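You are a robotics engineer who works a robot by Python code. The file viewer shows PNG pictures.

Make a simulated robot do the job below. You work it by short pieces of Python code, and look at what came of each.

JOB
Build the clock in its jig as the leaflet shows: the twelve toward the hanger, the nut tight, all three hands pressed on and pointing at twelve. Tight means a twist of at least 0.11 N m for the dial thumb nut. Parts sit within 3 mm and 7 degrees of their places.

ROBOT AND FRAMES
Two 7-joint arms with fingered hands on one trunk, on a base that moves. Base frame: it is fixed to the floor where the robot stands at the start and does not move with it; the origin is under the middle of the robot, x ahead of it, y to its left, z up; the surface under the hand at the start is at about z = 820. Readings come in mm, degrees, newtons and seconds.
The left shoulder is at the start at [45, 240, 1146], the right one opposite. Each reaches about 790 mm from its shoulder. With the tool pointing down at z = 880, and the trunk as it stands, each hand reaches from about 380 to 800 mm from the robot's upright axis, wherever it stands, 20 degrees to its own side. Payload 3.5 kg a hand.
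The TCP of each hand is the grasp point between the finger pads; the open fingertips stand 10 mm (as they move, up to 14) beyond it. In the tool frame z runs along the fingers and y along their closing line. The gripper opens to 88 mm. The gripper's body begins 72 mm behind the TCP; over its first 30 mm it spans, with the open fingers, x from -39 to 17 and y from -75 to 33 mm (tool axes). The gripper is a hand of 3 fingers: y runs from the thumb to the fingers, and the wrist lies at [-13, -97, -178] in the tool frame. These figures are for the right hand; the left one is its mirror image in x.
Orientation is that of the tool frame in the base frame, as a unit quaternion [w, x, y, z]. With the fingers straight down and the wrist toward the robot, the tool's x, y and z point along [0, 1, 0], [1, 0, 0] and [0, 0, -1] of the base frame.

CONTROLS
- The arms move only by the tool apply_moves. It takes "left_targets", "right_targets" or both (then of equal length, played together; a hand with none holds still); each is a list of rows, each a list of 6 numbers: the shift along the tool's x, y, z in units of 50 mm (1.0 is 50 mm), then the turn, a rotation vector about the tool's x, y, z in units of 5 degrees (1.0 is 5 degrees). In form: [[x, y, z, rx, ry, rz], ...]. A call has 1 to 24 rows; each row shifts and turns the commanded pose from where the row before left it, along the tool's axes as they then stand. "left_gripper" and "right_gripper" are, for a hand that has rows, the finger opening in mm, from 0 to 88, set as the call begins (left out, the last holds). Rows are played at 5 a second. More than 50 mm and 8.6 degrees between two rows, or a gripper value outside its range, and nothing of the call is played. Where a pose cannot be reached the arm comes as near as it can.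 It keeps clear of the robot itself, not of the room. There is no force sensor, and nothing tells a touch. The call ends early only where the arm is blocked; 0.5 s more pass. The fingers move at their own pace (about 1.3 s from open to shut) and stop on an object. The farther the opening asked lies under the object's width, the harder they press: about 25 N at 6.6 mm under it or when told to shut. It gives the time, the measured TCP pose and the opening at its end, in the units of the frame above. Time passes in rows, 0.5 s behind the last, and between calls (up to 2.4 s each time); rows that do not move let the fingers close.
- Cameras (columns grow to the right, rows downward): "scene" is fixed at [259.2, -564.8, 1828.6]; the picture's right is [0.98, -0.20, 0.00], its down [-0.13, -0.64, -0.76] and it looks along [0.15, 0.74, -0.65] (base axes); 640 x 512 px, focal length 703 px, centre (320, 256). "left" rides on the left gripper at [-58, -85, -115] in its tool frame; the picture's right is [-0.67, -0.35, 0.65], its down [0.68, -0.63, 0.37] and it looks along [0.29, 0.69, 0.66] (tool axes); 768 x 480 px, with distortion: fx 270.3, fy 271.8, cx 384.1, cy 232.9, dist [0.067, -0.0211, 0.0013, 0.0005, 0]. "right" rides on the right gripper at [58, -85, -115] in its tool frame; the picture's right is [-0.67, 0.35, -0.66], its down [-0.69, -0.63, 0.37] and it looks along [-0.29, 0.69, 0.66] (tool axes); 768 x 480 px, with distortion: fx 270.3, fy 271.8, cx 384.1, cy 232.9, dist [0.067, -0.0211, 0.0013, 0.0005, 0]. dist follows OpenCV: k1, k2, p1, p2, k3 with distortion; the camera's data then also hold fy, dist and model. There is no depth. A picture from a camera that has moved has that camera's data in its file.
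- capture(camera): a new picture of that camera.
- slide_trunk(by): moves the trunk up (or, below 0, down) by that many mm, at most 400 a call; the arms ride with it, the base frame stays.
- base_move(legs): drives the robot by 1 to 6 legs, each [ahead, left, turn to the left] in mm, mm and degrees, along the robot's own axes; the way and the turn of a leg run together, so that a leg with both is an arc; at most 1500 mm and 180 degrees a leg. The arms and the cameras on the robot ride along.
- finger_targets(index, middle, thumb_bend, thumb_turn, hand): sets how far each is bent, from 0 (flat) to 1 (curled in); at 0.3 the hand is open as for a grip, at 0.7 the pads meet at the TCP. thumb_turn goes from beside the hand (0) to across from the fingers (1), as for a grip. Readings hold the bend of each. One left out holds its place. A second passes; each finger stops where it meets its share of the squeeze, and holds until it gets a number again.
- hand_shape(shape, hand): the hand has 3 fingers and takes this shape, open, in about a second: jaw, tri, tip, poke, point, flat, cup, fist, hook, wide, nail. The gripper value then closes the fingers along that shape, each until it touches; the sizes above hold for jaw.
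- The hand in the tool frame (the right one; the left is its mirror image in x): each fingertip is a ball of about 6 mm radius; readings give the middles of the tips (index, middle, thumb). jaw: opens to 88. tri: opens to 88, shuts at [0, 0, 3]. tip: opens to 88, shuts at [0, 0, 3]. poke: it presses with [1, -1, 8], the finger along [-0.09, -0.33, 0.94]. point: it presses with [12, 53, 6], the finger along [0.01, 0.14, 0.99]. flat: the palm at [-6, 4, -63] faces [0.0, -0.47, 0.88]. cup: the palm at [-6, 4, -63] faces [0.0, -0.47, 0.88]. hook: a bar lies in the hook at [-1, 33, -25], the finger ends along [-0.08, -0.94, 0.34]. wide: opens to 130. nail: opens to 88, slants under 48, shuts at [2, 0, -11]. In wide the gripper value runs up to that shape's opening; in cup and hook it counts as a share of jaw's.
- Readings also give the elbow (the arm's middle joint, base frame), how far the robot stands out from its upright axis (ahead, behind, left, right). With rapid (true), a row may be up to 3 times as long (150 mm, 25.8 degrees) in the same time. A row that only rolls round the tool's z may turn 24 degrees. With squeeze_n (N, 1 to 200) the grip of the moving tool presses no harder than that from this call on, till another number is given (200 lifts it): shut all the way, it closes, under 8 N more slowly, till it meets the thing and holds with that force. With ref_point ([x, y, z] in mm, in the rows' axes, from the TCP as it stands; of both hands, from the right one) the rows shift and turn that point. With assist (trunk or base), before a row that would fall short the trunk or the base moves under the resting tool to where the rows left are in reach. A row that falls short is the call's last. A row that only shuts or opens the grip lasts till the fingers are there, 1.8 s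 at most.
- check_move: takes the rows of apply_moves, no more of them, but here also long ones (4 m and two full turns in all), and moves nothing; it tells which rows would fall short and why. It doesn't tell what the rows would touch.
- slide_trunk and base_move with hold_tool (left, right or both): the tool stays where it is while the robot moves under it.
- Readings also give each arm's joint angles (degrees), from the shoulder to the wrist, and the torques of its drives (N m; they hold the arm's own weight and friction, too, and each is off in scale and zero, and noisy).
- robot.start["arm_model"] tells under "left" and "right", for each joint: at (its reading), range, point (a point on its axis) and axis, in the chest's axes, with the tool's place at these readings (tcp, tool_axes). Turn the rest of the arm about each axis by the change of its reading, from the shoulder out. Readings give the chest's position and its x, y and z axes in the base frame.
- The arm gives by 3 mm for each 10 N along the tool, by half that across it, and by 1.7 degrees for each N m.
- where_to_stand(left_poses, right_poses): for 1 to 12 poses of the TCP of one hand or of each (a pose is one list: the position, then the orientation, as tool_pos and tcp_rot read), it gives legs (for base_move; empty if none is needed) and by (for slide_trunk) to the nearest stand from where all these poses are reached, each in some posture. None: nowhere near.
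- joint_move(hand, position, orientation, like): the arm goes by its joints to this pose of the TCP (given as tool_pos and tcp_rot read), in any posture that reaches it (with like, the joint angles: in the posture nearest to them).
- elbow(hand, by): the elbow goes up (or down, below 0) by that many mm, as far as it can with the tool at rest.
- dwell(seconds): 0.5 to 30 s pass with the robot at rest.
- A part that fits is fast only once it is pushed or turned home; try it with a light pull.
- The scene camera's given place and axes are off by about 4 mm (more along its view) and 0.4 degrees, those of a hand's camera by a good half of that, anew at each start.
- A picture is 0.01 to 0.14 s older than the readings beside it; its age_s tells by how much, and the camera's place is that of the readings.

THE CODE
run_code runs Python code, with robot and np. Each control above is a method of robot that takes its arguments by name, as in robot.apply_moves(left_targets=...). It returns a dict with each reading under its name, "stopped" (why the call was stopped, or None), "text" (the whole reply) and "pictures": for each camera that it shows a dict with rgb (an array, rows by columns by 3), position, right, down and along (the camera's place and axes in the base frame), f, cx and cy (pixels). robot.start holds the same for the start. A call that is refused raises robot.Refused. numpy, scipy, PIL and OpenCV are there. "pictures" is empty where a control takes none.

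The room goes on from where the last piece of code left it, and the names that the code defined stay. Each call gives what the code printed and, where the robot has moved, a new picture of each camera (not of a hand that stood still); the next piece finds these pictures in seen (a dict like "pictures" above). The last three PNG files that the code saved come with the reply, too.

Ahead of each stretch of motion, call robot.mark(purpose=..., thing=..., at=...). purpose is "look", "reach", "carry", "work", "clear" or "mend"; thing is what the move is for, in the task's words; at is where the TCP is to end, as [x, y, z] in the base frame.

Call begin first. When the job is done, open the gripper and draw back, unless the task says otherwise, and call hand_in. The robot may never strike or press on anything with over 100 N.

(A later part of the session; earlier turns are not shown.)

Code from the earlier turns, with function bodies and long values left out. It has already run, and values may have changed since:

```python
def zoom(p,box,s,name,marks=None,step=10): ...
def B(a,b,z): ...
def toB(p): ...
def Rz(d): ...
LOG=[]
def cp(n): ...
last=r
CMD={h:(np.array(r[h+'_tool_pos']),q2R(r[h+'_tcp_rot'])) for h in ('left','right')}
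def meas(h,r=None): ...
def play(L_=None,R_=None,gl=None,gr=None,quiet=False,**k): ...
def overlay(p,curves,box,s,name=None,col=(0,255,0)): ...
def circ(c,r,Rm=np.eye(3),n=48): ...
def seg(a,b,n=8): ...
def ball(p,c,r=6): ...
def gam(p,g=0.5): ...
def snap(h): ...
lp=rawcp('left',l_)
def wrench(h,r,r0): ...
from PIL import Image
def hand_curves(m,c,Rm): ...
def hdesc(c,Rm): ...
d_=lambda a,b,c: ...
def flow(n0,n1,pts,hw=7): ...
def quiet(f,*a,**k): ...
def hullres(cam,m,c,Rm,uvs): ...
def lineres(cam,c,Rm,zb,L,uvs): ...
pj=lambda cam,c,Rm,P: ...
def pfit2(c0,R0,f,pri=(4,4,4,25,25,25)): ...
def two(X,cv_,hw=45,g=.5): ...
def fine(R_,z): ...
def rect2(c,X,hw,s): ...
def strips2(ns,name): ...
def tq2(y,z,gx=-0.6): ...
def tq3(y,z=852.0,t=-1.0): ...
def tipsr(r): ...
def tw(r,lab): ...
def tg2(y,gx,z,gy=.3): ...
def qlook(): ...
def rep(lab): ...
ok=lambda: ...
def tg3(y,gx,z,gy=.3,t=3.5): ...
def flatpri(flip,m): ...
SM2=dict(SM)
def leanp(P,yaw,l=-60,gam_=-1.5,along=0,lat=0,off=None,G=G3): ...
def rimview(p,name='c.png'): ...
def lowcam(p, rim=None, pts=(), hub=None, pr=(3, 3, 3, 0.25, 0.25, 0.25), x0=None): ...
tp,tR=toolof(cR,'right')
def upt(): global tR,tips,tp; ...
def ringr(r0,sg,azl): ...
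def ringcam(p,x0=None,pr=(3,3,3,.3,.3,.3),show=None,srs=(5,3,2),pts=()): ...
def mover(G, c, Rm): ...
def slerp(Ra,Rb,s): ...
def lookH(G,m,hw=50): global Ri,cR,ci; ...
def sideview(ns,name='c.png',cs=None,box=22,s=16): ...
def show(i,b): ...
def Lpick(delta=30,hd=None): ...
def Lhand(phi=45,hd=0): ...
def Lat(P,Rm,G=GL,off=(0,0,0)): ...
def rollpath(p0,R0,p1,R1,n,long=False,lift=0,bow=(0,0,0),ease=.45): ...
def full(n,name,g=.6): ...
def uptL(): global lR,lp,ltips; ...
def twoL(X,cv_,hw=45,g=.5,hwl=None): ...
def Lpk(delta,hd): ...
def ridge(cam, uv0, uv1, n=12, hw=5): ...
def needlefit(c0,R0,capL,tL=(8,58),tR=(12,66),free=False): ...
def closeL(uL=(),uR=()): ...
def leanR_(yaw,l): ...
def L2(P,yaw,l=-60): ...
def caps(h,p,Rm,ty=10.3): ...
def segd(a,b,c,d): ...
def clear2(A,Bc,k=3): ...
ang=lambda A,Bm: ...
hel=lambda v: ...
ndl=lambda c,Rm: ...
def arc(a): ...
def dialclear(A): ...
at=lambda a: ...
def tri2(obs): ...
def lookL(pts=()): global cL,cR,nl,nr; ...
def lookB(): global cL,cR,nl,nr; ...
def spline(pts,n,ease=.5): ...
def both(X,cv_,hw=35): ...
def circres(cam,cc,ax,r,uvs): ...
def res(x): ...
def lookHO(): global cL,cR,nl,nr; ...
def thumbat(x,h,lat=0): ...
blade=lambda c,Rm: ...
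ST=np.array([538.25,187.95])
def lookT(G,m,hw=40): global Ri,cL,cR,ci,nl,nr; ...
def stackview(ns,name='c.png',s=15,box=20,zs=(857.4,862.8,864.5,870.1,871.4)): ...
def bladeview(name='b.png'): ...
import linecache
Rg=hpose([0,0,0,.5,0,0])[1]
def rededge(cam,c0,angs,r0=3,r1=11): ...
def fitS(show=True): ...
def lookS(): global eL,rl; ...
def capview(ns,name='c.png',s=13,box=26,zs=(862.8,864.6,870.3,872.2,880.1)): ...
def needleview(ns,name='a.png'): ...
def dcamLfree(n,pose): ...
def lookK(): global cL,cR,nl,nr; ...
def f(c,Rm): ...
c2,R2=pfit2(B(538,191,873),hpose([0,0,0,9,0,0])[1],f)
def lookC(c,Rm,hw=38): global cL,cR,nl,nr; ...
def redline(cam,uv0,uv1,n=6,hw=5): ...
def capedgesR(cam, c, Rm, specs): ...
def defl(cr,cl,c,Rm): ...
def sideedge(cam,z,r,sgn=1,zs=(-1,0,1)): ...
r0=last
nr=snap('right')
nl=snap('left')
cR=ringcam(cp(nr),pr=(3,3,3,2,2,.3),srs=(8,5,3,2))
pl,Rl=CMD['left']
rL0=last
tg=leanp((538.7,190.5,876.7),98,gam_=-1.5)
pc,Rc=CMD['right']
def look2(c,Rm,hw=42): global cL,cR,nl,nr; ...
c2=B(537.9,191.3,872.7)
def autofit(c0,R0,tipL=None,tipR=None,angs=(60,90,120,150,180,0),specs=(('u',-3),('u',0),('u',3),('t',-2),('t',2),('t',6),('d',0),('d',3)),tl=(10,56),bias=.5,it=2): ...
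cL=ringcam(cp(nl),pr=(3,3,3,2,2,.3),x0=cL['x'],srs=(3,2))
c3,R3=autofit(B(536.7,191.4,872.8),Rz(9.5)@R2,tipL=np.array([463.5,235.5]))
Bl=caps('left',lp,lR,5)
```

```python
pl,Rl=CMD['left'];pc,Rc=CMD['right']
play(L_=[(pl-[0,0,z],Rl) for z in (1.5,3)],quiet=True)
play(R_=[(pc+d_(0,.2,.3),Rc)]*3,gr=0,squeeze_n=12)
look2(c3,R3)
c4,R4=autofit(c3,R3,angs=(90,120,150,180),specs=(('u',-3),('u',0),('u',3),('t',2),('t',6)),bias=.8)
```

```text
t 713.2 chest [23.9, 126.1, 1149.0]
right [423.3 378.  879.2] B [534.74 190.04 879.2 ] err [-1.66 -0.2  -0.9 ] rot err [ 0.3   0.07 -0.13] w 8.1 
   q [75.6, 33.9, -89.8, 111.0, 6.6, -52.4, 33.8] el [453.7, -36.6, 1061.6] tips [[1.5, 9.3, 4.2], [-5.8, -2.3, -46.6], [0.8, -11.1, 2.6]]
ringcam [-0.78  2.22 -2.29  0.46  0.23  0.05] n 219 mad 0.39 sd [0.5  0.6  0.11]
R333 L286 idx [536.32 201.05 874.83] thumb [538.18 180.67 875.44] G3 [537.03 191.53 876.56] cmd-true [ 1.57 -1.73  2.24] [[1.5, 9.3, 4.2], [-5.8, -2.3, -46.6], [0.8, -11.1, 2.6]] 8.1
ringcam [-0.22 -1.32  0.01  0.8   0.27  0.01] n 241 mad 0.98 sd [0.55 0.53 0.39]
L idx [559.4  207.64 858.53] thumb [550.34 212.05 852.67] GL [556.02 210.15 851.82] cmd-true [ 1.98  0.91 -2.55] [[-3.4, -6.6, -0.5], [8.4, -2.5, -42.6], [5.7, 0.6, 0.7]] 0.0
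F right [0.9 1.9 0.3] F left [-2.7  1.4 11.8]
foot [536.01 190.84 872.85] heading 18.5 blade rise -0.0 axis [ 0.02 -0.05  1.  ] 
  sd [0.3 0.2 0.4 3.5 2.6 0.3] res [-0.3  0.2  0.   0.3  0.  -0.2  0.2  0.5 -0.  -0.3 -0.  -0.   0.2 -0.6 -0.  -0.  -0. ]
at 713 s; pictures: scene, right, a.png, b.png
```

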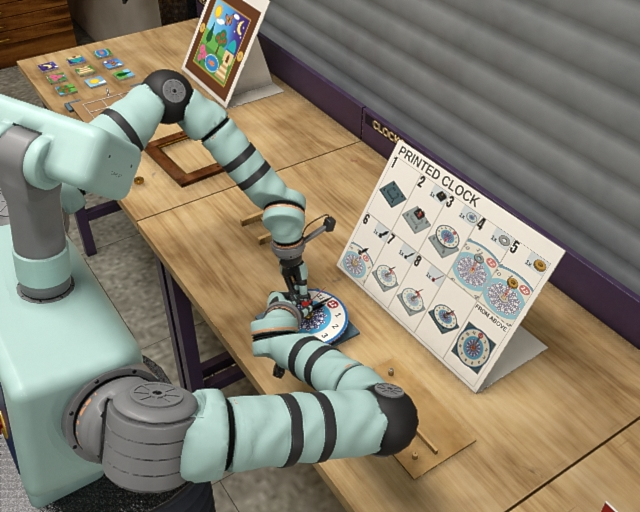

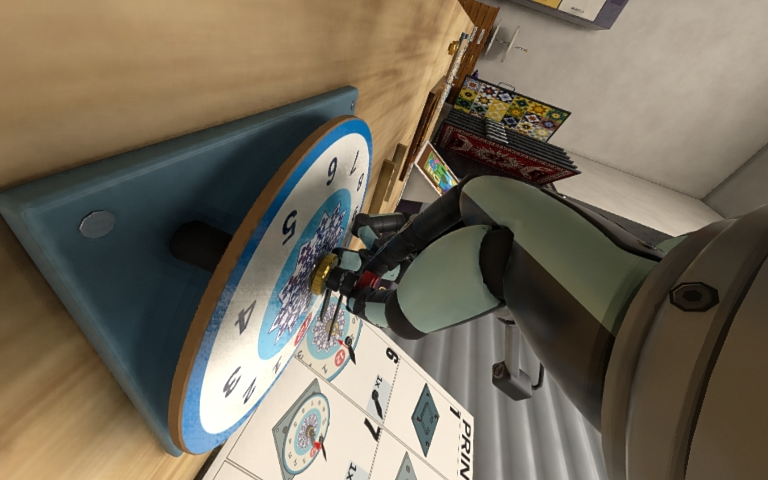

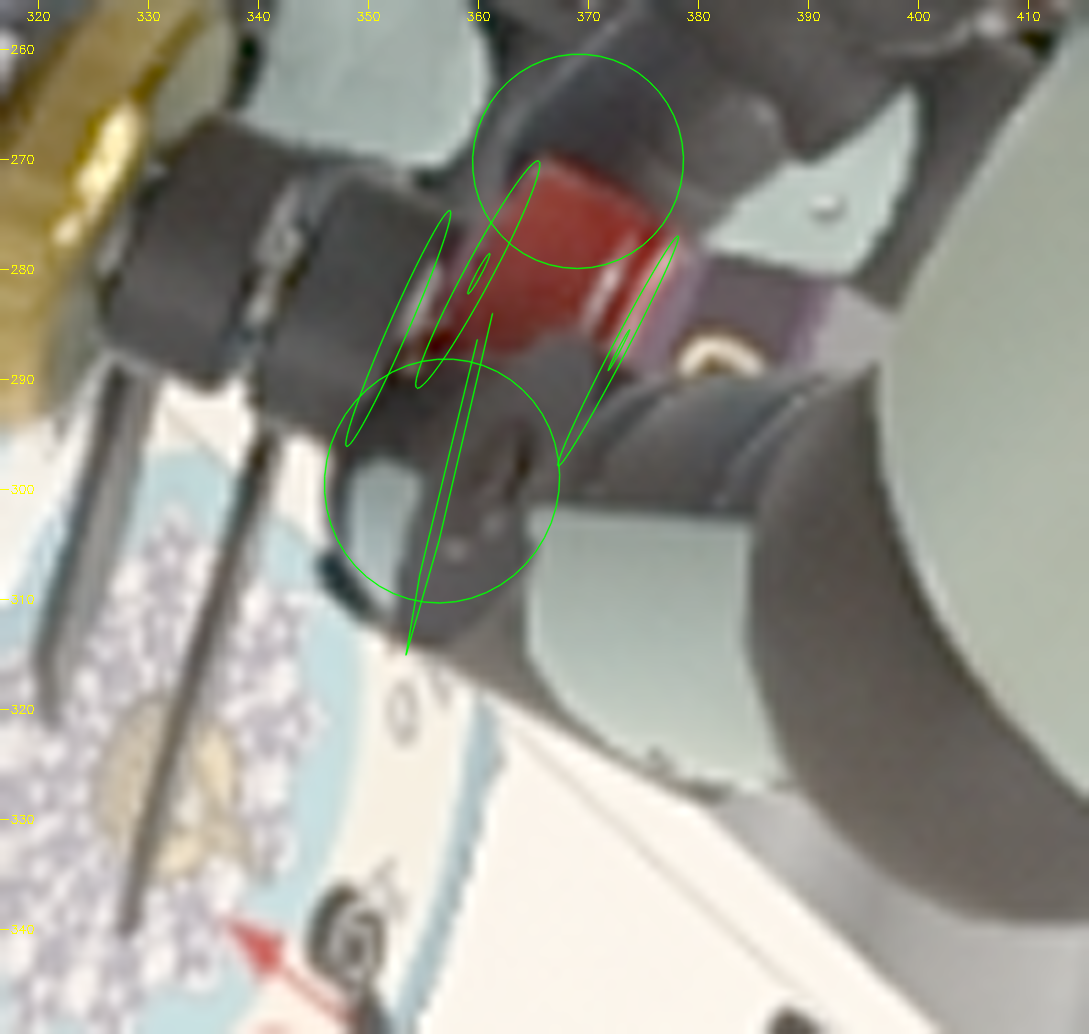

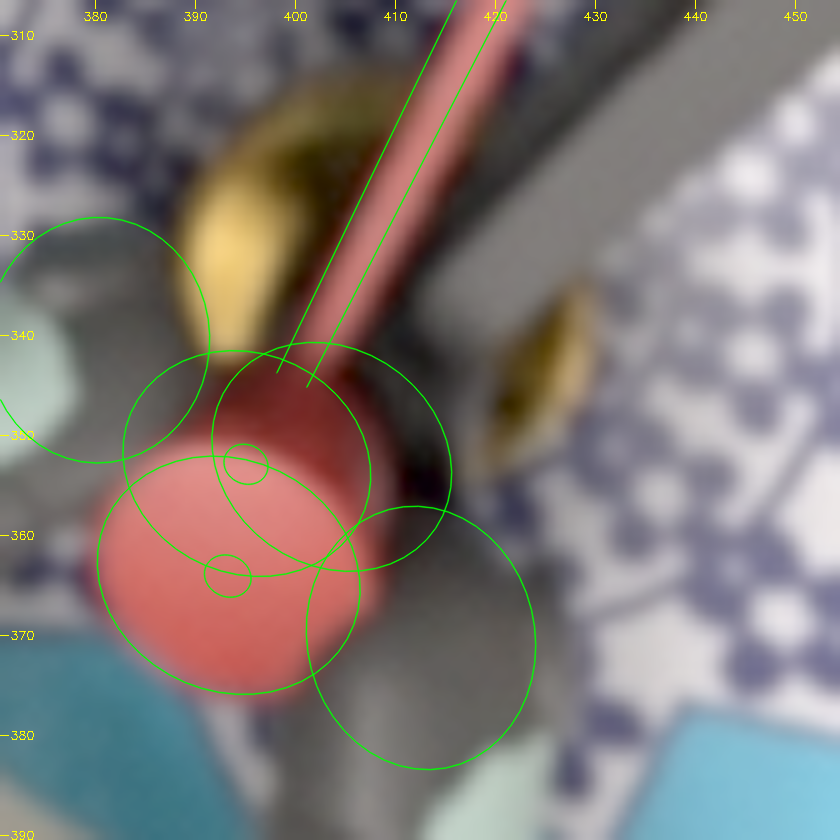

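```python
pc,Rc=CMD['right'];r0=last;GS=(tR.T@(c4-tp),tR.T@R4)
robot.mark(purpose='mend',thing='second hand (jammed off centre), pull it off the pin',at=[float(v) for v in pc+[0,0,8]])
play(R_=[(pc+[0,0,dz],Rc) for dz in (1.5,3.5,5.5,7)])
look2(c4,R4);print('by G',hdesc(tp+tR@GS[0],tR@GS[1]))
```

```text
t 714.6 chest [23.8, 125.8, 1149.2]
right [423.6 376.7 887.8] B [534.53 188.72 887.8 ] err [-1.36 -1.5   0.7 ] rot err [ 0.25  0.05 -0.03] w 7.9 
   q [76.5, 34.3, -89.4, 111.9, 8.0, -53.0, 33.5] el [453.7, -38.0, 1068.9] tips [[1.3, 3.6, 1.6], [-7.6, -1.4, -49.1], [0.1, -4.5, 0.2]]
ringcam [-1.09  1.6  -1.16  0.16  0.07  0.05] n 243 mad 0.39 sd [0.5 0.6 0.1]
R334 L287 idx [534.79 195.5  884.9 ] thumb [535.34 187.34 886.37] G3 [536.83 191.99 885.41] cmd-true [ 1.77 -2.19  0.39] [[1.3, 3.6, 1.6], [-7.6, -1.4, -49.1], [0.1, -4.5, 0.2]] 7.9
ringcam [ 0.73 -0.06 -0.82  0.58  0.04  0.01] n 255 mad 1.07 sd [0.52 0.53 0.37]
L idx [559.19 207.99 858.69] thumb [550.16 212.37 852.74] GL [555.85 210.46 851.94] cmd-true [ 2.15  0.59 -2.68] [[-3.4, -6.6, -0.5], [8.4, -3.0, -43.5], [5.7, 0.6, 0.7]] 0.0
F right [-1.1 -1.7  3.8] F left [-0.5  0.2 11.1]
by G foot [535.81 191.27 881.7 ] heading 18.5 blade rise -0.0 axis [ 0.02 -0.05  1.  ]
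at 715 s; pictures: scene, right, a.png, b.png
```

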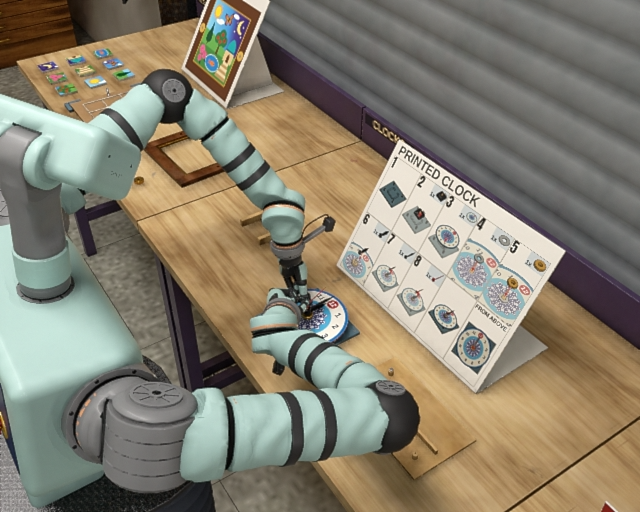

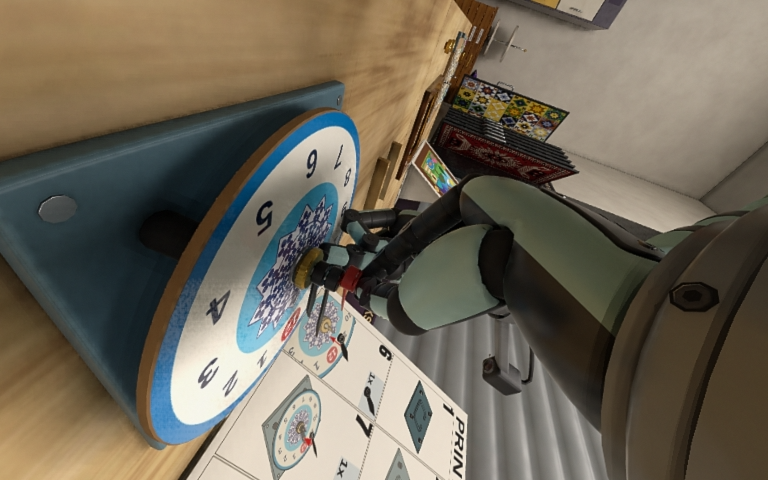

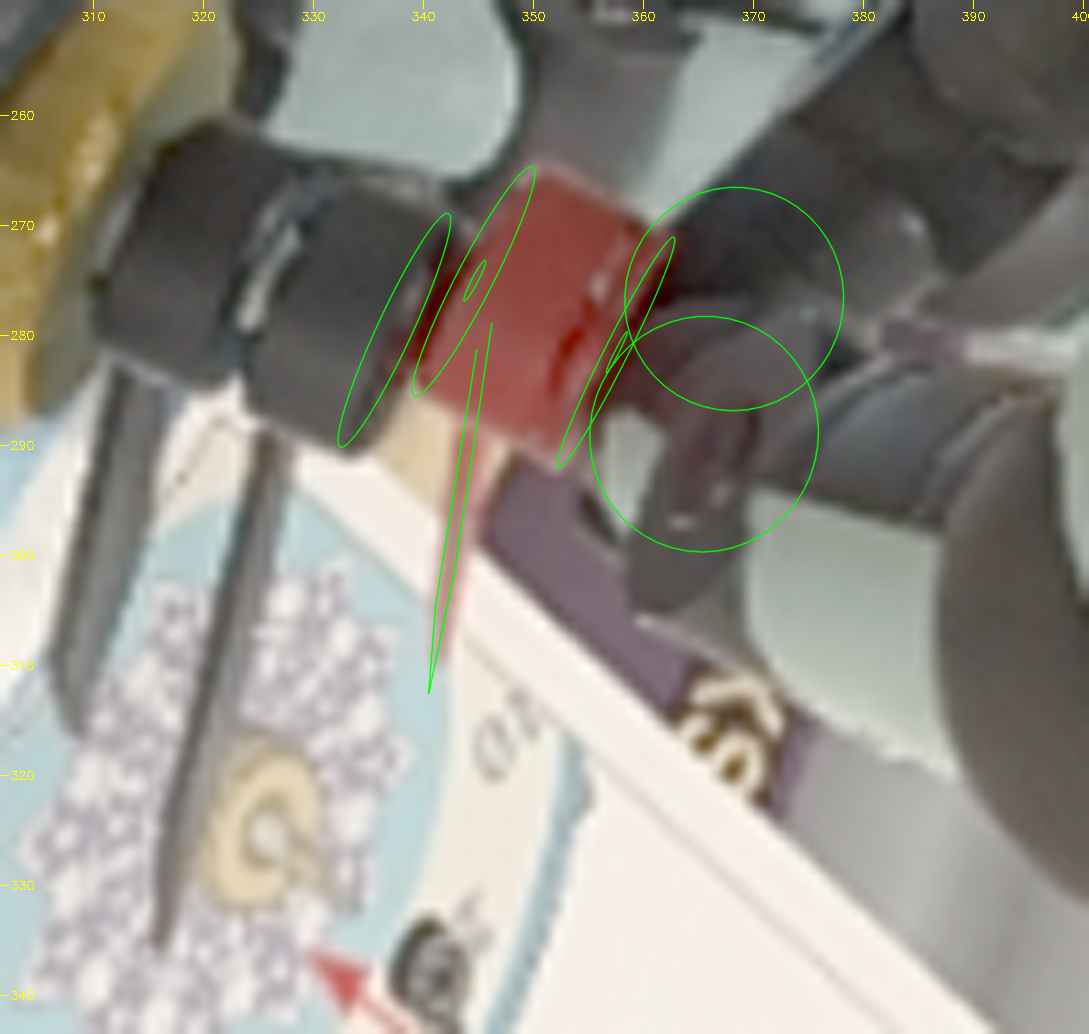

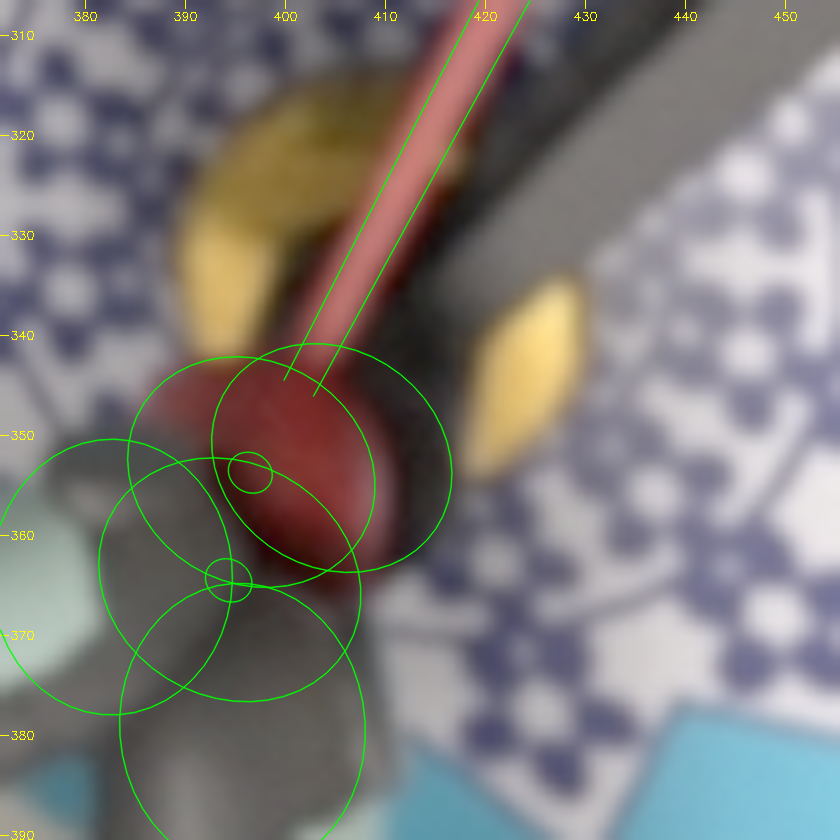

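```python
P_=[(620,332),(588,392),(650,145),(560,70),(463,170),(553,258),(512,227),(484,213),(524,254),(463,266),(470,287),(490,257),(500,250)]
print('pegs2 leaflet2 jig2 dial3 nut cap needle minute')
for a,b in (('L274','L275'),('L275','L276'),('L276','L277'),('L277','L278'),('L278','L279'),('L275','L281'),('L281','L282')):
    print(a,b,flow(a,b,P_,hw=6).round(1).tolist())
```

```text
pegs2 leaflet2 jig2 dial3 nut cap needle minute
L274 L275 [[0.20000000298023224, 0.10000000149011612], [-0.20000000298023224, -0.10000000149011612], [-0.20000000298023224, -0.20000000298023224], [-0.20000000298023224, -0.0], [-0.30000001192092896, -0.10000000149011612], [0.10000000149011612, 0.20000000298023224], [-0.0, -0.0], [-0.10000000149011612, -0.0], [-0.10000000149011612, -0.0], [-4.300000190734863, -10.100000381469727], [-1.2000000476837158, -1.5], [-0.10000000149011612, -0.10000000149011612], [0.4000000059604645, -0.5]]
L275 L276 [[-0.10000000149011612, -0.10000000149011612], [0.10000000149011612, -0.0], [0.10000000149011612, 0.20000000298023224], [0.20000000298023224, 0.10000000149011612], [0.30000001192092896, 0.10000000149011612], [-0.10000000149011612, -0.0], [0.8999999761581421, -0.699999988079071], [1.100000023841858, -0.699999988079071], [0.8999999761581421, -0.699999988079071], [1.0, -0.20000000298023224], [0.6000000238418579, -0.30000001192092896], [1.0, -0.800000011920929], [0.10000000149011612, 0.0]]
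L276 L277 [[-0.10000000149011612, 0.0], [0.0, 0.10000000149011612], [-0.0, -0.0], [-0.0, 0.0], [-0.10000000149011612, 0.10000000149011612], [0.10000000149011612, 0.0], [-0.20000000298023224, 0.0], [-0.10000000149011612, 0.10000000149011612], [-0.0, 0.10000000149011612], [0.699999988079071, -0.4000000059604645], [0.10000000149011612, 0.10000000149011612], [-0.30000001192092896, -0.10000000149011612], [-1.100000023841858, 0.699999988079071]]
L277 L278 [[-0.20000000298023224, -0.30000001192092896], [-0.4000000059604645, -0.4000000059604645], [-0.20000000298023224, 0.10000000149011612], [-0.10000000149011612, -0.4000000059604645], [-0.20000000298023224, -0.30000001192092896], [-0.4000000059604645, -0.4000000059604645], [0.0, -0.10000000149011612], [-0.20000000298023224, -0.20000000298023224], [-0.10000000149011612, -0.30000001192092896], [0.6000000238418579, -0.30000001192092896], [1.100000023841858, -0.800000011920929], [-0.10000000149011612, -0.10000000149011612], [1.399999976158142, -1.600000023841858]]
L278 L279 [[0.20000000298023224, 0.4000000059604645], [0.5, 0.5], [0.10000000149011612, 0.0], [0.10000000149011612, 0.5], [0.20000000298023224, 0.6000000238418579], [0.6000000238418579, 0.4000000059604645], [-0.699999988079071, 1.2999999523162842], [-0.4000000059604645, 1.5], [-0.6000000238418579, 1.2999999523162842], [3.4000000953674316, 1.399999976158142], [-1.7000000476837158, 2.5999999046325684], [-0.5, 1.2000000476837158], [-4.300000190734863, 4.699999809265137]]
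L275 L281 [[0.6000000238418579, 0.4000000059604645], [0.699999988079071, 0.800000011920929], [-0.5, -1.2999999523162842], [-0.10000000149011612, 0.5], [0.30000001192092896, 0.0], [0.699999988079071, 0.6000000238418579], [-0.10000000149011612, -0.10000000149011612], [0.30000001192092896, -0.10000000149011612], [0.0, 0.0], [-0.30000001192092896, -0.4000000059604645], [-0.30000001192092896, 0.30000001192092896], [-0.10000000149011612, -0.0], [-2.0999999046325684, 1.7999999523162842]]
L281 L282 [[-0.800000011920929, -0.5], [-0.699999988079071, -0.699999988079071], [0.20000000298023224, 1.0], [0.30000001192092896, -0.5], [-0.10000000149011612, -0.10000000149011612], [-1.100000023841858, -0.8999999761581421], [0.4000000059604645, -1.100000023841858], [0.4000000059604645, -1.0], [0.6000000238418579, -1.0], [1.2000000476837158, -0.30000001192092896], [-18.100000381469727, -7.400000095367432], [0.4000000059604645, -1.5], [-0.4000000059604645, -0.699999988079071]]
at 715 s; pictures: none, as the robot has not moved
```

```python
import time, inspect
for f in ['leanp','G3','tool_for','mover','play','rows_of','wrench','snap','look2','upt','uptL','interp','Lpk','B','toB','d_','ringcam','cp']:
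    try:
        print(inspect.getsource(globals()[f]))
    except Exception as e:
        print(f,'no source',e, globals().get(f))
print(len(LOG))
print(last.keys())
print(last['text'])
```

```text
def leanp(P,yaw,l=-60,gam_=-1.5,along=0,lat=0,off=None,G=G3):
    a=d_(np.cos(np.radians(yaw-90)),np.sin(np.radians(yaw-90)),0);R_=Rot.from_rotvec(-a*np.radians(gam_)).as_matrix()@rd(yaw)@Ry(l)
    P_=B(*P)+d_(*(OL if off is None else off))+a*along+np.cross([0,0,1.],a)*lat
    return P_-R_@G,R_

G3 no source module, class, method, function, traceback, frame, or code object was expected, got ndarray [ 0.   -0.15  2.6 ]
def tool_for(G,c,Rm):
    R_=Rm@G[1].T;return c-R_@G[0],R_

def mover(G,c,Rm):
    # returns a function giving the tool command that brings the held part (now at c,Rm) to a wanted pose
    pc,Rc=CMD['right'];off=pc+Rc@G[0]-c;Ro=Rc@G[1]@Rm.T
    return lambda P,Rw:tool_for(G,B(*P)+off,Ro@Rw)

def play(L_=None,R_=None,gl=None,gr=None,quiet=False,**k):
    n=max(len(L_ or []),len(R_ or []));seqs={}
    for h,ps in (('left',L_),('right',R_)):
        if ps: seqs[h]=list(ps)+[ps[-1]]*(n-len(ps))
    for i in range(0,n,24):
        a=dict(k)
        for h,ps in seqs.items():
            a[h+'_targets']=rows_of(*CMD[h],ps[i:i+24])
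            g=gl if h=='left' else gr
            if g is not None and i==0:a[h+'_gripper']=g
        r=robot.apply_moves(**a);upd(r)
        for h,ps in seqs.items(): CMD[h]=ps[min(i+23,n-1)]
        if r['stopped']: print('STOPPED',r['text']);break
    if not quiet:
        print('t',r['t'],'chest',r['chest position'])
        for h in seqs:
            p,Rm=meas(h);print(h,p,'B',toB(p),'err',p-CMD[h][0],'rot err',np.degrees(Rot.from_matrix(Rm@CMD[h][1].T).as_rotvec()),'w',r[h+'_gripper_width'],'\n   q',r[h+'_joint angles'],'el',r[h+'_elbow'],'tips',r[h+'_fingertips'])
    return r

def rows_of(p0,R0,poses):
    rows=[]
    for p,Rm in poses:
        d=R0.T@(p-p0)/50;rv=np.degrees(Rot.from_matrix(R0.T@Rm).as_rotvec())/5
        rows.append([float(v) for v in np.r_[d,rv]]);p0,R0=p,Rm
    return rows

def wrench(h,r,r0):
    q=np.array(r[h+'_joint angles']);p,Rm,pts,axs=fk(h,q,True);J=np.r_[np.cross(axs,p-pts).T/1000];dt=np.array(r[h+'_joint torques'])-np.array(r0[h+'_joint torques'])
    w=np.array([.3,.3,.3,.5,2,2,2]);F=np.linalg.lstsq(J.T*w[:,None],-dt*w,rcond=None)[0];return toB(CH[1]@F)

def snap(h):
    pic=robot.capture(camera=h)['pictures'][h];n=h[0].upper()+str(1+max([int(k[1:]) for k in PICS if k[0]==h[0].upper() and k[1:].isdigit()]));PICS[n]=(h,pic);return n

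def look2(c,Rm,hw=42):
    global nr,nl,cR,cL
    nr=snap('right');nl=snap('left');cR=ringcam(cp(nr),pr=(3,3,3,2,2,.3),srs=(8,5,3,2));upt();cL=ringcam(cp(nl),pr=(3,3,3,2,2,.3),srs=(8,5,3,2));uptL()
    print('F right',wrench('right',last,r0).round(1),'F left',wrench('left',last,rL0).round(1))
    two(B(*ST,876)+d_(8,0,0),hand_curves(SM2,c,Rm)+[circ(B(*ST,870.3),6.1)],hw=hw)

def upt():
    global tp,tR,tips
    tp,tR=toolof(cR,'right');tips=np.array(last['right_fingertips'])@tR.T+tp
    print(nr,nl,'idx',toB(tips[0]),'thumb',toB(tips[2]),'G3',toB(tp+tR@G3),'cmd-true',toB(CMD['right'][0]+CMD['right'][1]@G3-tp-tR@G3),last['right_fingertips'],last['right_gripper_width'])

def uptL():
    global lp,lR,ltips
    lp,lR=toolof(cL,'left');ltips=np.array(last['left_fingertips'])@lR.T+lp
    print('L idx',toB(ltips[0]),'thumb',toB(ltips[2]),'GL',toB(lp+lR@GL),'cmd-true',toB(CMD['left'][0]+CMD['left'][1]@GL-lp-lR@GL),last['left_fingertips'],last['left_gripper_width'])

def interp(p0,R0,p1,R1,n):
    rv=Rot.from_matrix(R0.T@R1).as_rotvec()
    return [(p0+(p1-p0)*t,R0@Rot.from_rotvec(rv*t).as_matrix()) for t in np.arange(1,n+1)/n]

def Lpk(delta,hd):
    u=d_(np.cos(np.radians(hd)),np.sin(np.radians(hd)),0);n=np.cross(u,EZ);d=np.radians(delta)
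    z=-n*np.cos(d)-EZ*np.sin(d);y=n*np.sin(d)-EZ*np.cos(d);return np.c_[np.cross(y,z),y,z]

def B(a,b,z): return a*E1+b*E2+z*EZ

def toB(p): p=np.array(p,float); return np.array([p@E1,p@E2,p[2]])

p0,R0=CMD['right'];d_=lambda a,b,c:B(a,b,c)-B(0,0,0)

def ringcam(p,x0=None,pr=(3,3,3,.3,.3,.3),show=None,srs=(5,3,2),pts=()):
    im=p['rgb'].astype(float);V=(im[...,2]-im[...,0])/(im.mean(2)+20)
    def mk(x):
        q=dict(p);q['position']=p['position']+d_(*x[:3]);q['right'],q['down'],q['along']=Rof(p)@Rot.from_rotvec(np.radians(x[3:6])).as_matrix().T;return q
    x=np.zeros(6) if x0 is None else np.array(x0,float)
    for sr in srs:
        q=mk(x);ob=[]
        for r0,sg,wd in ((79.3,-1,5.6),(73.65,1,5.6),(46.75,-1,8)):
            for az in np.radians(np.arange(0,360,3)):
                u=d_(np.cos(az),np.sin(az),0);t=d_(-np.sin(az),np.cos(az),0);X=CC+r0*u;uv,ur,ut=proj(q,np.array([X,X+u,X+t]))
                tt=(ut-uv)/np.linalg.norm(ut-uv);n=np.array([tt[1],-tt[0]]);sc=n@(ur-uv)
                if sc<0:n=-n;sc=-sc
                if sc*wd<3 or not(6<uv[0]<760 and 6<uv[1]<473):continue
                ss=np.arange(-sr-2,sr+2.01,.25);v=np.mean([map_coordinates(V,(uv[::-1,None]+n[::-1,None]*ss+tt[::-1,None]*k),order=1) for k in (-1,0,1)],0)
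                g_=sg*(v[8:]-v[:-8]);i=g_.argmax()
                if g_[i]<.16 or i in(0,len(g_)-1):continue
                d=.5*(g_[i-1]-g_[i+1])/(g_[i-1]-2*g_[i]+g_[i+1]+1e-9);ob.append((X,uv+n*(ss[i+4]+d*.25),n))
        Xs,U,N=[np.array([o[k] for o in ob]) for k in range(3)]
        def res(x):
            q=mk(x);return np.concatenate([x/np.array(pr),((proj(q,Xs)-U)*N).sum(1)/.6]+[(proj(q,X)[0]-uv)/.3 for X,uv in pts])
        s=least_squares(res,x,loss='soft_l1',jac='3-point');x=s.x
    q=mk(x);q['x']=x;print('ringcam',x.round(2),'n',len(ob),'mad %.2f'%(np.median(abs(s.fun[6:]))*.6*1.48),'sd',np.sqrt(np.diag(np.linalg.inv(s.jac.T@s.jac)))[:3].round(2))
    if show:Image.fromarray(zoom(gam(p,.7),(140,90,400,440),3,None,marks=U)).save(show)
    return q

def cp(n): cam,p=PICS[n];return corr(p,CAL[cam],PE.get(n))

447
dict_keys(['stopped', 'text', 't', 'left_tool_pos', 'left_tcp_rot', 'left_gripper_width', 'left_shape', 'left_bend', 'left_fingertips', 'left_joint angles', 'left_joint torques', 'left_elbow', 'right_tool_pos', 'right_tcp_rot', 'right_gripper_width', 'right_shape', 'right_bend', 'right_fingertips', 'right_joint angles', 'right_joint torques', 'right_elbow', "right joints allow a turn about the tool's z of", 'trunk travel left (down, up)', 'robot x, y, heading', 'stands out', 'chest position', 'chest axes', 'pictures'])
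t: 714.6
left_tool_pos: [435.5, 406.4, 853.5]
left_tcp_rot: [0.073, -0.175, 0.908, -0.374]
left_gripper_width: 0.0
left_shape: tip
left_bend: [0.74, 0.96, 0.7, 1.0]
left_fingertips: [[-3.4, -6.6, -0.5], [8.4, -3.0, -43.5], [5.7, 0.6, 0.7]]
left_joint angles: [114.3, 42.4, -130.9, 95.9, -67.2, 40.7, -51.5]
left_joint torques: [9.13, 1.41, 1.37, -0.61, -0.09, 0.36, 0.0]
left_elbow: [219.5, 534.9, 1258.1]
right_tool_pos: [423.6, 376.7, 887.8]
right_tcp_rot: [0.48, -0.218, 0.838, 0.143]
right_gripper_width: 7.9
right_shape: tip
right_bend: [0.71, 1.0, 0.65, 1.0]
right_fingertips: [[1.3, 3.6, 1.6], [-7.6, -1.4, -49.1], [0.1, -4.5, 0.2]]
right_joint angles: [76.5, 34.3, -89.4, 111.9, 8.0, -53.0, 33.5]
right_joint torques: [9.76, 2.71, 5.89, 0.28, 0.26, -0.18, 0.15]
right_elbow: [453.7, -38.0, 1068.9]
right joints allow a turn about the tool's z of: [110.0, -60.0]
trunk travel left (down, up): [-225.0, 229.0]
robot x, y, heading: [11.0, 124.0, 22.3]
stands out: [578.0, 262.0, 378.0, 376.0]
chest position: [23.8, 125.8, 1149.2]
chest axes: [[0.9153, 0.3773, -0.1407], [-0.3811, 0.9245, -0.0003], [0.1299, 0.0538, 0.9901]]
at 715 s; pictures: none, as the robot has not moved
```

```python
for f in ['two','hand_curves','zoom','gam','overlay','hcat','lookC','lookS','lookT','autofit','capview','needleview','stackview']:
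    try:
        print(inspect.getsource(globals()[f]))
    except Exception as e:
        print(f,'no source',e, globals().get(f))
print(SM2)
look2(c4,R4)
Image.fromarray(gam(cp(nr),.7)).save('r.png');Image.fromarray(gam(cp(nl),.7)).save('l.png')
```

```text
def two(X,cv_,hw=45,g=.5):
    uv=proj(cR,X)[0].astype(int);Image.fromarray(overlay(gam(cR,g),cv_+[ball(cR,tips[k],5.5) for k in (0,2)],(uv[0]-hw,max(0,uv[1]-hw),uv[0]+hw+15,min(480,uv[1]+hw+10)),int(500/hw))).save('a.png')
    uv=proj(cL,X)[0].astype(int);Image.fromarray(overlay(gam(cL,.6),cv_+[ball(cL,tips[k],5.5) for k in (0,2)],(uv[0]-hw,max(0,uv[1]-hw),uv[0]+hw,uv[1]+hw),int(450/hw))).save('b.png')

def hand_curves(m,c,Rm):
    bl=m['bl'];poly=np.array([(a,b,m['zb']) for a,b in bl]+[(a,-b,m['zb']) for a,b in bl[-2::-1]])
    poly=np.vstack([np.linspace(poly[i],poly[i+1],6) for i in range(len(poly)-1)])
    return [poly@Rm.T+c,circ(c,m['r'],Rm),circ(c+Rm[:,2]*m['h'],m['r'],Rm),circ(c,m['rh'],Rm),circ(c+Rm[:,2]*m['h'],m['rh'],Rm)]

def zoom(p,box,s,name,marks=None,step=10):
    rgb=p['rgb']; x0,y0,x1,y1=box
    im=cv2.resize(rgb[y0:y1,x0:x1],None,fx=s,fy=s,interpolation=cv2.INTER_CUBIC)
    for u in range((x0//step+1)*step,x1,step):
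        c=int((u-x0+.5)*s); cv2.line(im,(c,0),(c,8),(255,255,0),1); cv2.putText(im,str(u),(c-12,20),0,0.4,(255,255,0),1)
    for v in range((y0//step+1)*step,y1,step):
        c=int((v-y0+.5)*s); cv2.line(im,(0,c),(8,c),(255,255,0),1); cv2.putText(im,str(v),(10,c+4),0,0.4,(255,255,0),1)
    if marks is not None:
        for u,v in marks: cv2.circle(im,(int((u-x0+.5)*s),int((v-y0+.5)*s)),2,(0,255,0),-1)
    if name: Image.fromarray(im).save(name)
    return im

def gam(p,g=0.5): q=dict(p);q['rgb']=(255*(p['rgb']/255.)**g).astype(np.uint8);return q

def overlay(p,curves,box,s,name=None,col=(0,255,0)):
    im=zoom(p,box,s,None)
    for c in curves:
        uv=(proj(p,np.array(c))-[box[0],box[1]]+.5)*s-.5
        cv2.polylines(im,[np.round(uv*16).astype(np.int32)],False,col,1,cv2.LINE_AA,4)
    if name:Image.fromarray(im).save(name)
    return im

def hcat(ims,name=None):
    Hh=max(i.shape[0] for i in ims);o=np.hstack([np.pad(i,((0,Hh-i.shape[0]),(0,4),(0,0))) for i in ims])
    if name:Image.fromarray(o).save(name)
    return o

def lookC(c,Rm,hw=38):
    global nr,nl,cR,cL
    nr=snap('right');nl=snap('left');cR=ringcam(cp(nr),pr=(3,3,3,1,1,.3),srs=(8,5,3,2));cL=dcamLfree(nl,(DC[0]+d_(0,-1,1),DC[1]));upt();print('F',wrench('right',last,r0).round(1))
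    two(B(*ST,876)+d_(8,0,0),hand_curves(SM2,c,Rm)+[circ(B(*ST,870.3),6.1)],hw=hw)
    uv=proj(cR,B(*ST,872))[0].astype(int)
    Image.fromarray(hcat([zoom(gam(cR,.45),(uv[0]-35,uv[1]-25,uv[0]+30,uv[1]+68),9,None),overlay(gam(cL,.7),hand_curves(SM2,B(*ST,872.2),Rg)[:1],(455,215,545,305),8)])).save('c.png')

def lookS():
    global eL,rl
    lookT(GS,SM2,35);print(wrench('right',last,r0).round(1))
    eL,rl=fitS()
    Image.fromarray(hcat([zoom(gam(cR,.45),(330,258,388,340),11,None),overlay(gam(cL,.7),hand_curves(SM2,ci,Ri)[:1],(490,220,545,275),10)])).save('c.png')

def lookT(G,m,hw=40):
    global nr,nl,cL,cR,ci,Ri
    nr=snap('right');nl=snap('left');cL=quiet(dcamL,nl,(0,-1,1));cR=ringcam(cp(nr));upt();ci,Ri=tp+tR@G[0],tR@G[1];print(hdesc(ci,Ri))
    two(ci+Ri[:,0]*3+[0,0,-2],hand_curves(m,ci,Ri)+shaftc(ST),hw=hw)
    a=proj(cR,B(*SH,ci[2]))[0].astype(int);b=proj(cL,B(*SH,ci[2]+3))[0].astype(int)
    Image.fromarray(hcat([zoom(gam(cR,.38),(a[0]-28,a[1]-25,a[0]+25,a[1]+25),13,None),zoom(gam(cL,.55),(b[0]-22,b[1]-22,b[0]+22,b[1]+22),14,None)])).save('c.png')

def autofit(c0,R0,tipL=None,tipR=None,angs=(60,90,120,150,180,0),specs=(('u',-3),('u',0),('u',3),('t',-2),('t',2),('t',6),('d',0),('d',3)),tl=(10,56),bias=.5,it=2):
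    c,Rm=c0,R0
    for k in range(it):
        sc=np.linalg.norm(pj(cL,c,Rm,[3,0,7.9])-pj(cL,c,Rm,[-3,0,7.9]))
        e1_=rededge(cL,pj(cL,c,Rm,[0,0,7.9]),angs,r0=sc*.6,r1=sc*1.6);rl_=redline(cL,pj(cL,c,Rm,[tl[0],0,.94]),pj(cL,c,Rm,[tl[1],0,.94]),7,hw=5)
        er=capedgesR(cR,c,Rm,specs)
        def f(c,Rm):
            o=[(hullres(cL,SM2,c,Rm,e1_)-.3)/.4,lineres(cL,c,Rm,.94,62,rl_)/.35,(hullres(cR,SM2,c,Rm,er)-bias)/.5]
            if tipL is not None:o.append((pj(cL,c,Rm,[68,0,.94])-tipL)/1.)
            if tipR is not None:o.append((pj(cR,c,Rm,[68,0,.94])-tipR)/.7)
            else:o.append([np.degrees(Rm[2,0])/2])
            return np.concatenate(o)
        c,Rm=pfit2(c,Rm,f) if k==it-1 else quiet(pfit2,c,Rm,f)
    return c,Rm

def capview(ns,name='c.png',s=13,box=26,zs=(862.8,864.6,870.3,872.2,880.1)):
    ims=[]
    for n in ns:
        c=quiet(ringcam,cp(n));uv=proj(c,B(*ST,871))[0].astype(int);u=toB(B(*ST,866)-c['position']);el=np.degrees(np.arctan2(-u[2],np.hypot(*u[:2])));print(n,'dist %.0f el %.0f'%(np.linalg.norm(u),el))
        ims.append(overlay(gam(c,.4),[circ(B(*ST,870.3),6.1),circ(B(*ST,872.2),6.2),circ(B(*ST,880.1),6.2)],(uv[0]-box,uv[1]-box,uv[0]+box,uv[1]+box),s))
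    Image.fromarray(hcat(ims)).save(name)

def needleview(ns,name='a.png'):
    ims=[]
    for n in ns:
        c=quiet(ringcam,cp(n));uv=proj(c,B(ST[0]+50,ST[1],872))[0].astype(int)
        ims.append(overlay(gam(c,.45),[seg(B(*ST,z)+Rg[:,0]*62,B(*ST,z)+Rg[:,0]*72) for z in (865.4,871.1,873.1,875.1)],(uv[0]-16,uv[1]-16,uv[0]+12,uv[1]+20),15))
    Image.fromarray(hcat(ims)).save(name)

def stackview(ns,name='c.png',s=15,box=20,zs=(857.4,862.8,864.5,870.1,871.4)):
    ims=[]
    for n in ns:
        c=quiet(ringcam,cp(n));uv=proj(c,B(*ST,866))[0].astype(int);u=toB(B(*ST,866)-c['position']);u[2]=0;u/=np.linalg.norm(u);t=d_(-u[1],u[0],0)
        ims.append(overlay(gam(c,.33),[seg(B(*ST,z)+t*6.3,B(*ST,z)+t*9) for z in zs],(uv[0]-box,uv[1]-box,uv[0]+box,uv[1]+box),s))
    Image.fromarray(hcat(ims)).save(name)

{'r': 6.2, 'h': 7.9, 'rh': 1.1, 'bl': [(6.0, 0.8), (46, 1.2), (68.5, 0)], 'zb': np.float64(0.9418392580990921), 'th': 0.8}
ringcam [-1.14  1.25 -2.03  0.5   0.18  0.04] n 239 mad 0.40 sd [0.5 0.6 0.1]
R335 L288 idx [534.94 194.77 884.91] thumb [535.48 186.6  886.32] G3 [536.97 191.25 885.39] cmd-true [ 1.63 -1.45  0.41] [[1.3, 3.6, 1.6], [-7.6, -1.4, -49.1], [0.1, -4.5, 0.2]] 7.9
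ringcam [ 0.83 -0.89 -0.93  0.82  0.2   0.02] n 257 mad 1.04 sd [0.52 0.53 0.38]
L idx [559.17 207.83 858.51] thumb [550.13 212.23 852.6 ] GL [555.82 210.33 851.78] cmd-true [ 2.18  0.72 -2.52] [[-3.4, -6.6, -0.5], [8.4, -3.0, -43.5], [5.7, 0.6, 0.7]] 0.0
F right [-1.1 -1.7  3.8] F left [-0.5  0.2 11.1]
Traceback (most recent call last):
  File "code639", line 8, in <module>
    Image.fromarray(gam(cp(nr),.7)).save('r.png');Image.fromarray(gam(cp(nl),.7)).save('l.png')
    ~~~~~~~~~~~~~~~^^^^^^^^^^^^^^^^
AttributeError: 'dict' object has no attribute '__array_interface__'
at 717 s; pictures: a.png, b.png
```

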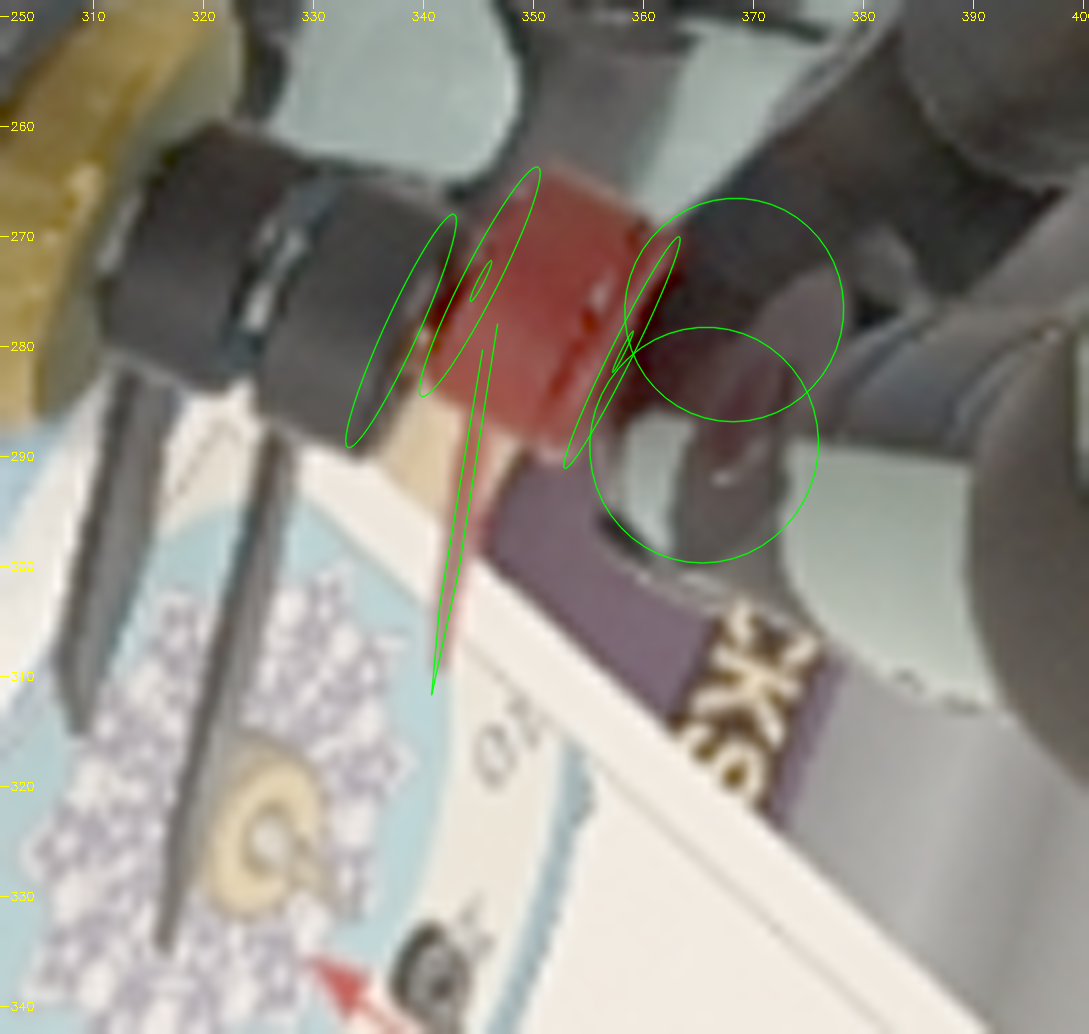

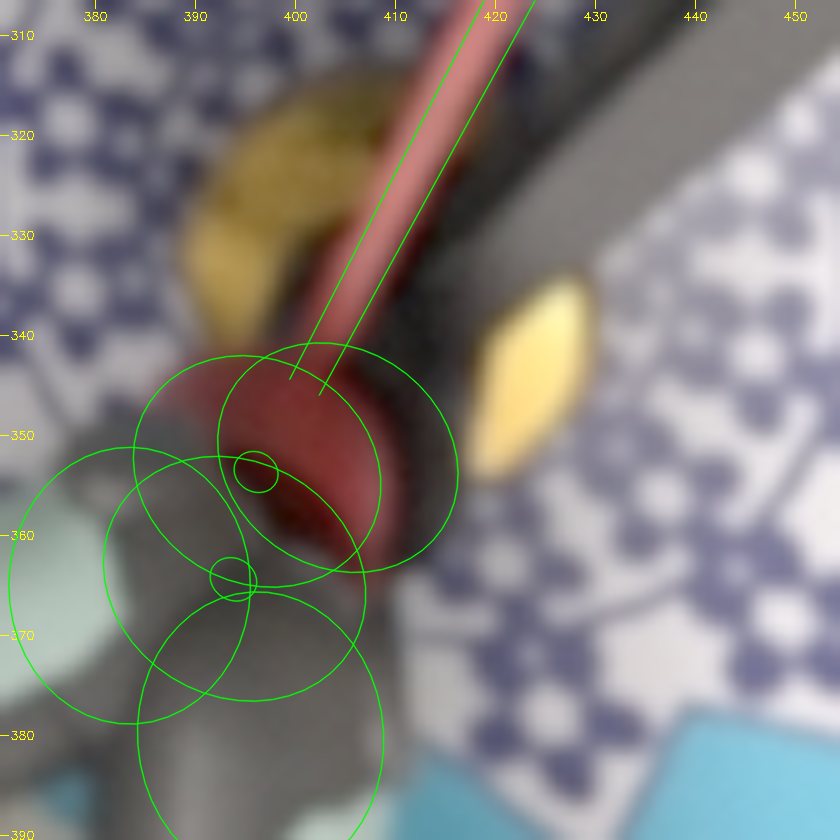

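```python
Image.fromarray(zoom(gam(cR,.7),(0,0,768,480),2,None,step=50)).save('r.png');Image.fromarray(zoom(gam(cL,.7),(0,0,768,480),2,None,step=50)).save('l.png')
sc=robot.capture(camera='scene')['pictures']['scene'];Image.fromarray(zoom(sc,(0,0,640,512),2,None,step=50)).save('s.png')
for i in range(len(LOG)-25,len(LOG)):
    r=LOG[i];print(i,r['t'],toB(r['right_tool_pos']).round(1),r['right_gripper_width'],r['right_fingertips'][0],r['right_fingertips'][2],wrench('right',r,r0).round(1))
```

```text
422 666.0 [541.7 187.8 882.6] 5.8 [1.0, 6.3, 3.1] [1.0, -11.0, 2.0] [-0.7 -3.3  0.9]
423 666.7 [540.5 188.6 886.2] 5.8 [1.0, 6.3, 3.1] [1.0, -11.0, 2.0] [-0.6 -2.5 -0.1]
424 668.3 [541.5 187.9 884.2] 5.8 [1.0, 6.3, 3.1] [1.0, -11.0, 2.0] [ 0.3 -1.7 -0.8]
425 669.3 [542.  189.5 881.4] 5.8 [1.0, 6.3, 3.1] [1.0, -11.0, 2.0] [ 0.2 -2.2 -0.3]
426 670.5 [542.5 188.8 880.5] 5.8 [1.4, 6.3, 3.3] [1.0, -11.0, 2.0] [-1.  -2.5 -0. ]
427 671.5 [541.6 188.2 876.6] 5.8 [0.6, 5.8, 4.0] [1.0, -11.0, 2.0] [ 1.4 -0.4 -0.4]
428 672.7 [543.  188.7 875.3] 4.6 [0.8, 3.8, 2.9] [0.0, -8.5, 1.8] [ 2.5 -3.3  5. ]
429 673.8 [542.7 190.4 878.2] 4.3 [0.8, 3.8, 2.9] [0.3, -6.9, 1.7] [ 2.5 -0.5  0.4]
430 675.2 [545.1 189.  875.5] 4.4 [1.8, 5.1, 3.1] [-0.6, -8.4, 2.1] [ 1.2 -0.4  0.1]
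431 676.8 [545.3 188.7 875.8] 19.8 [0.4, 16.9, 3.7] [-0.4, -17.6, 2.8] [-0.2 -2.2 -0.4]
432 678.5 [535.4 188.2 878.9] 19.8 [0.4, 16.9, 3.7] [-0.4, -17.6, 2.8] [ 1.6 -0.5 -1.8]
433 680.2 [534.1 188.2 879.8] 9.2 [0.7, 10.3, 2.8] [-0.3, -11.0, 1.7] [ 0.5 -0.  -1.4]
434 681.7 [532.6 187.8 879.9] 9.5 [0.7, 10.3, 2.8] [-0.3, -11.0, 1.7] [ 0.6 -1.1 -1.5]
435 684.4 [536.  185.4 874.8] 20.6 [-0.2, 17.2, 4.2] [0.4, -18.0, 2.8] [ 0.5 -1.6 -1.1]
436 690.4 [537.4 186.2 875.3] 9.9 [0.0, 11.5, 4.3] [0.1, -11.7, 2.3] [ 3.8  1.2 -0.7]
437 693.9 [537.3 186.7 876.1] 10.3 [2.3, 10.1, 3.4] [0.6, -11.6, 1.7] [ 6.5  3.1 -1.9]
438 696.9 [535.6 188.5 879.2] 24.3 [0.0, 16.8, 2.2] [-0.4, -16.7, 1.6] [ 0.1 -2.  -0.1]
439 699.0 [534.1 189.2 880.4] 11.4 [-0.1, 11.2, 3.5] [0.7, -10.5, 2.3] [-0.9 -2.  -0.3]
440 700.2 [535.8 188.9 884.5] 11.8 [-0.1, 11.2, 3.5] [0.8, -11.2, 2.1] [-0.  -1.9 -1.6]
441 703.7 [535.4 188.6 884.6] 12.3 [-0.1, 11.2, 3.5] [-0.1, -10.9, 1.8] [-0.6 -2.1 -1. ]
442 706.8 [533.8 187.9 881.1] 12.6 [-0.1, 11.2, 3.5] [-0.1, -10.9, 1.8] [-1.2 -0.8  0.9]
443 708.4 [535.8 189.6 878.8] 22.1 [0.7, 18.3, 3.7] [0.1, -16.9, 1.7] [-0.7 -2.8  0.3]
444 711.2 [535.1 189.3 879.1] 22.4 [0.7, 18.3, 3.7] [0.1, -16.9, 1.7] [-1.3 -3.8  0.8]
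445 713.2 [534.7 190.  879.2] 8.1 [1.5, 9.3, 4.2] [0.8, -11.1, 2.6] [0. 0. 0.]
446 714.6 [534.5 188.7 887.8] 7.9 [1.3, 3.6, 1.6] [0.1, -4.5, 0.2] [-1.1 -1.7  3.8]
at 720 s; pictures: r.png, l.png, s.png
```

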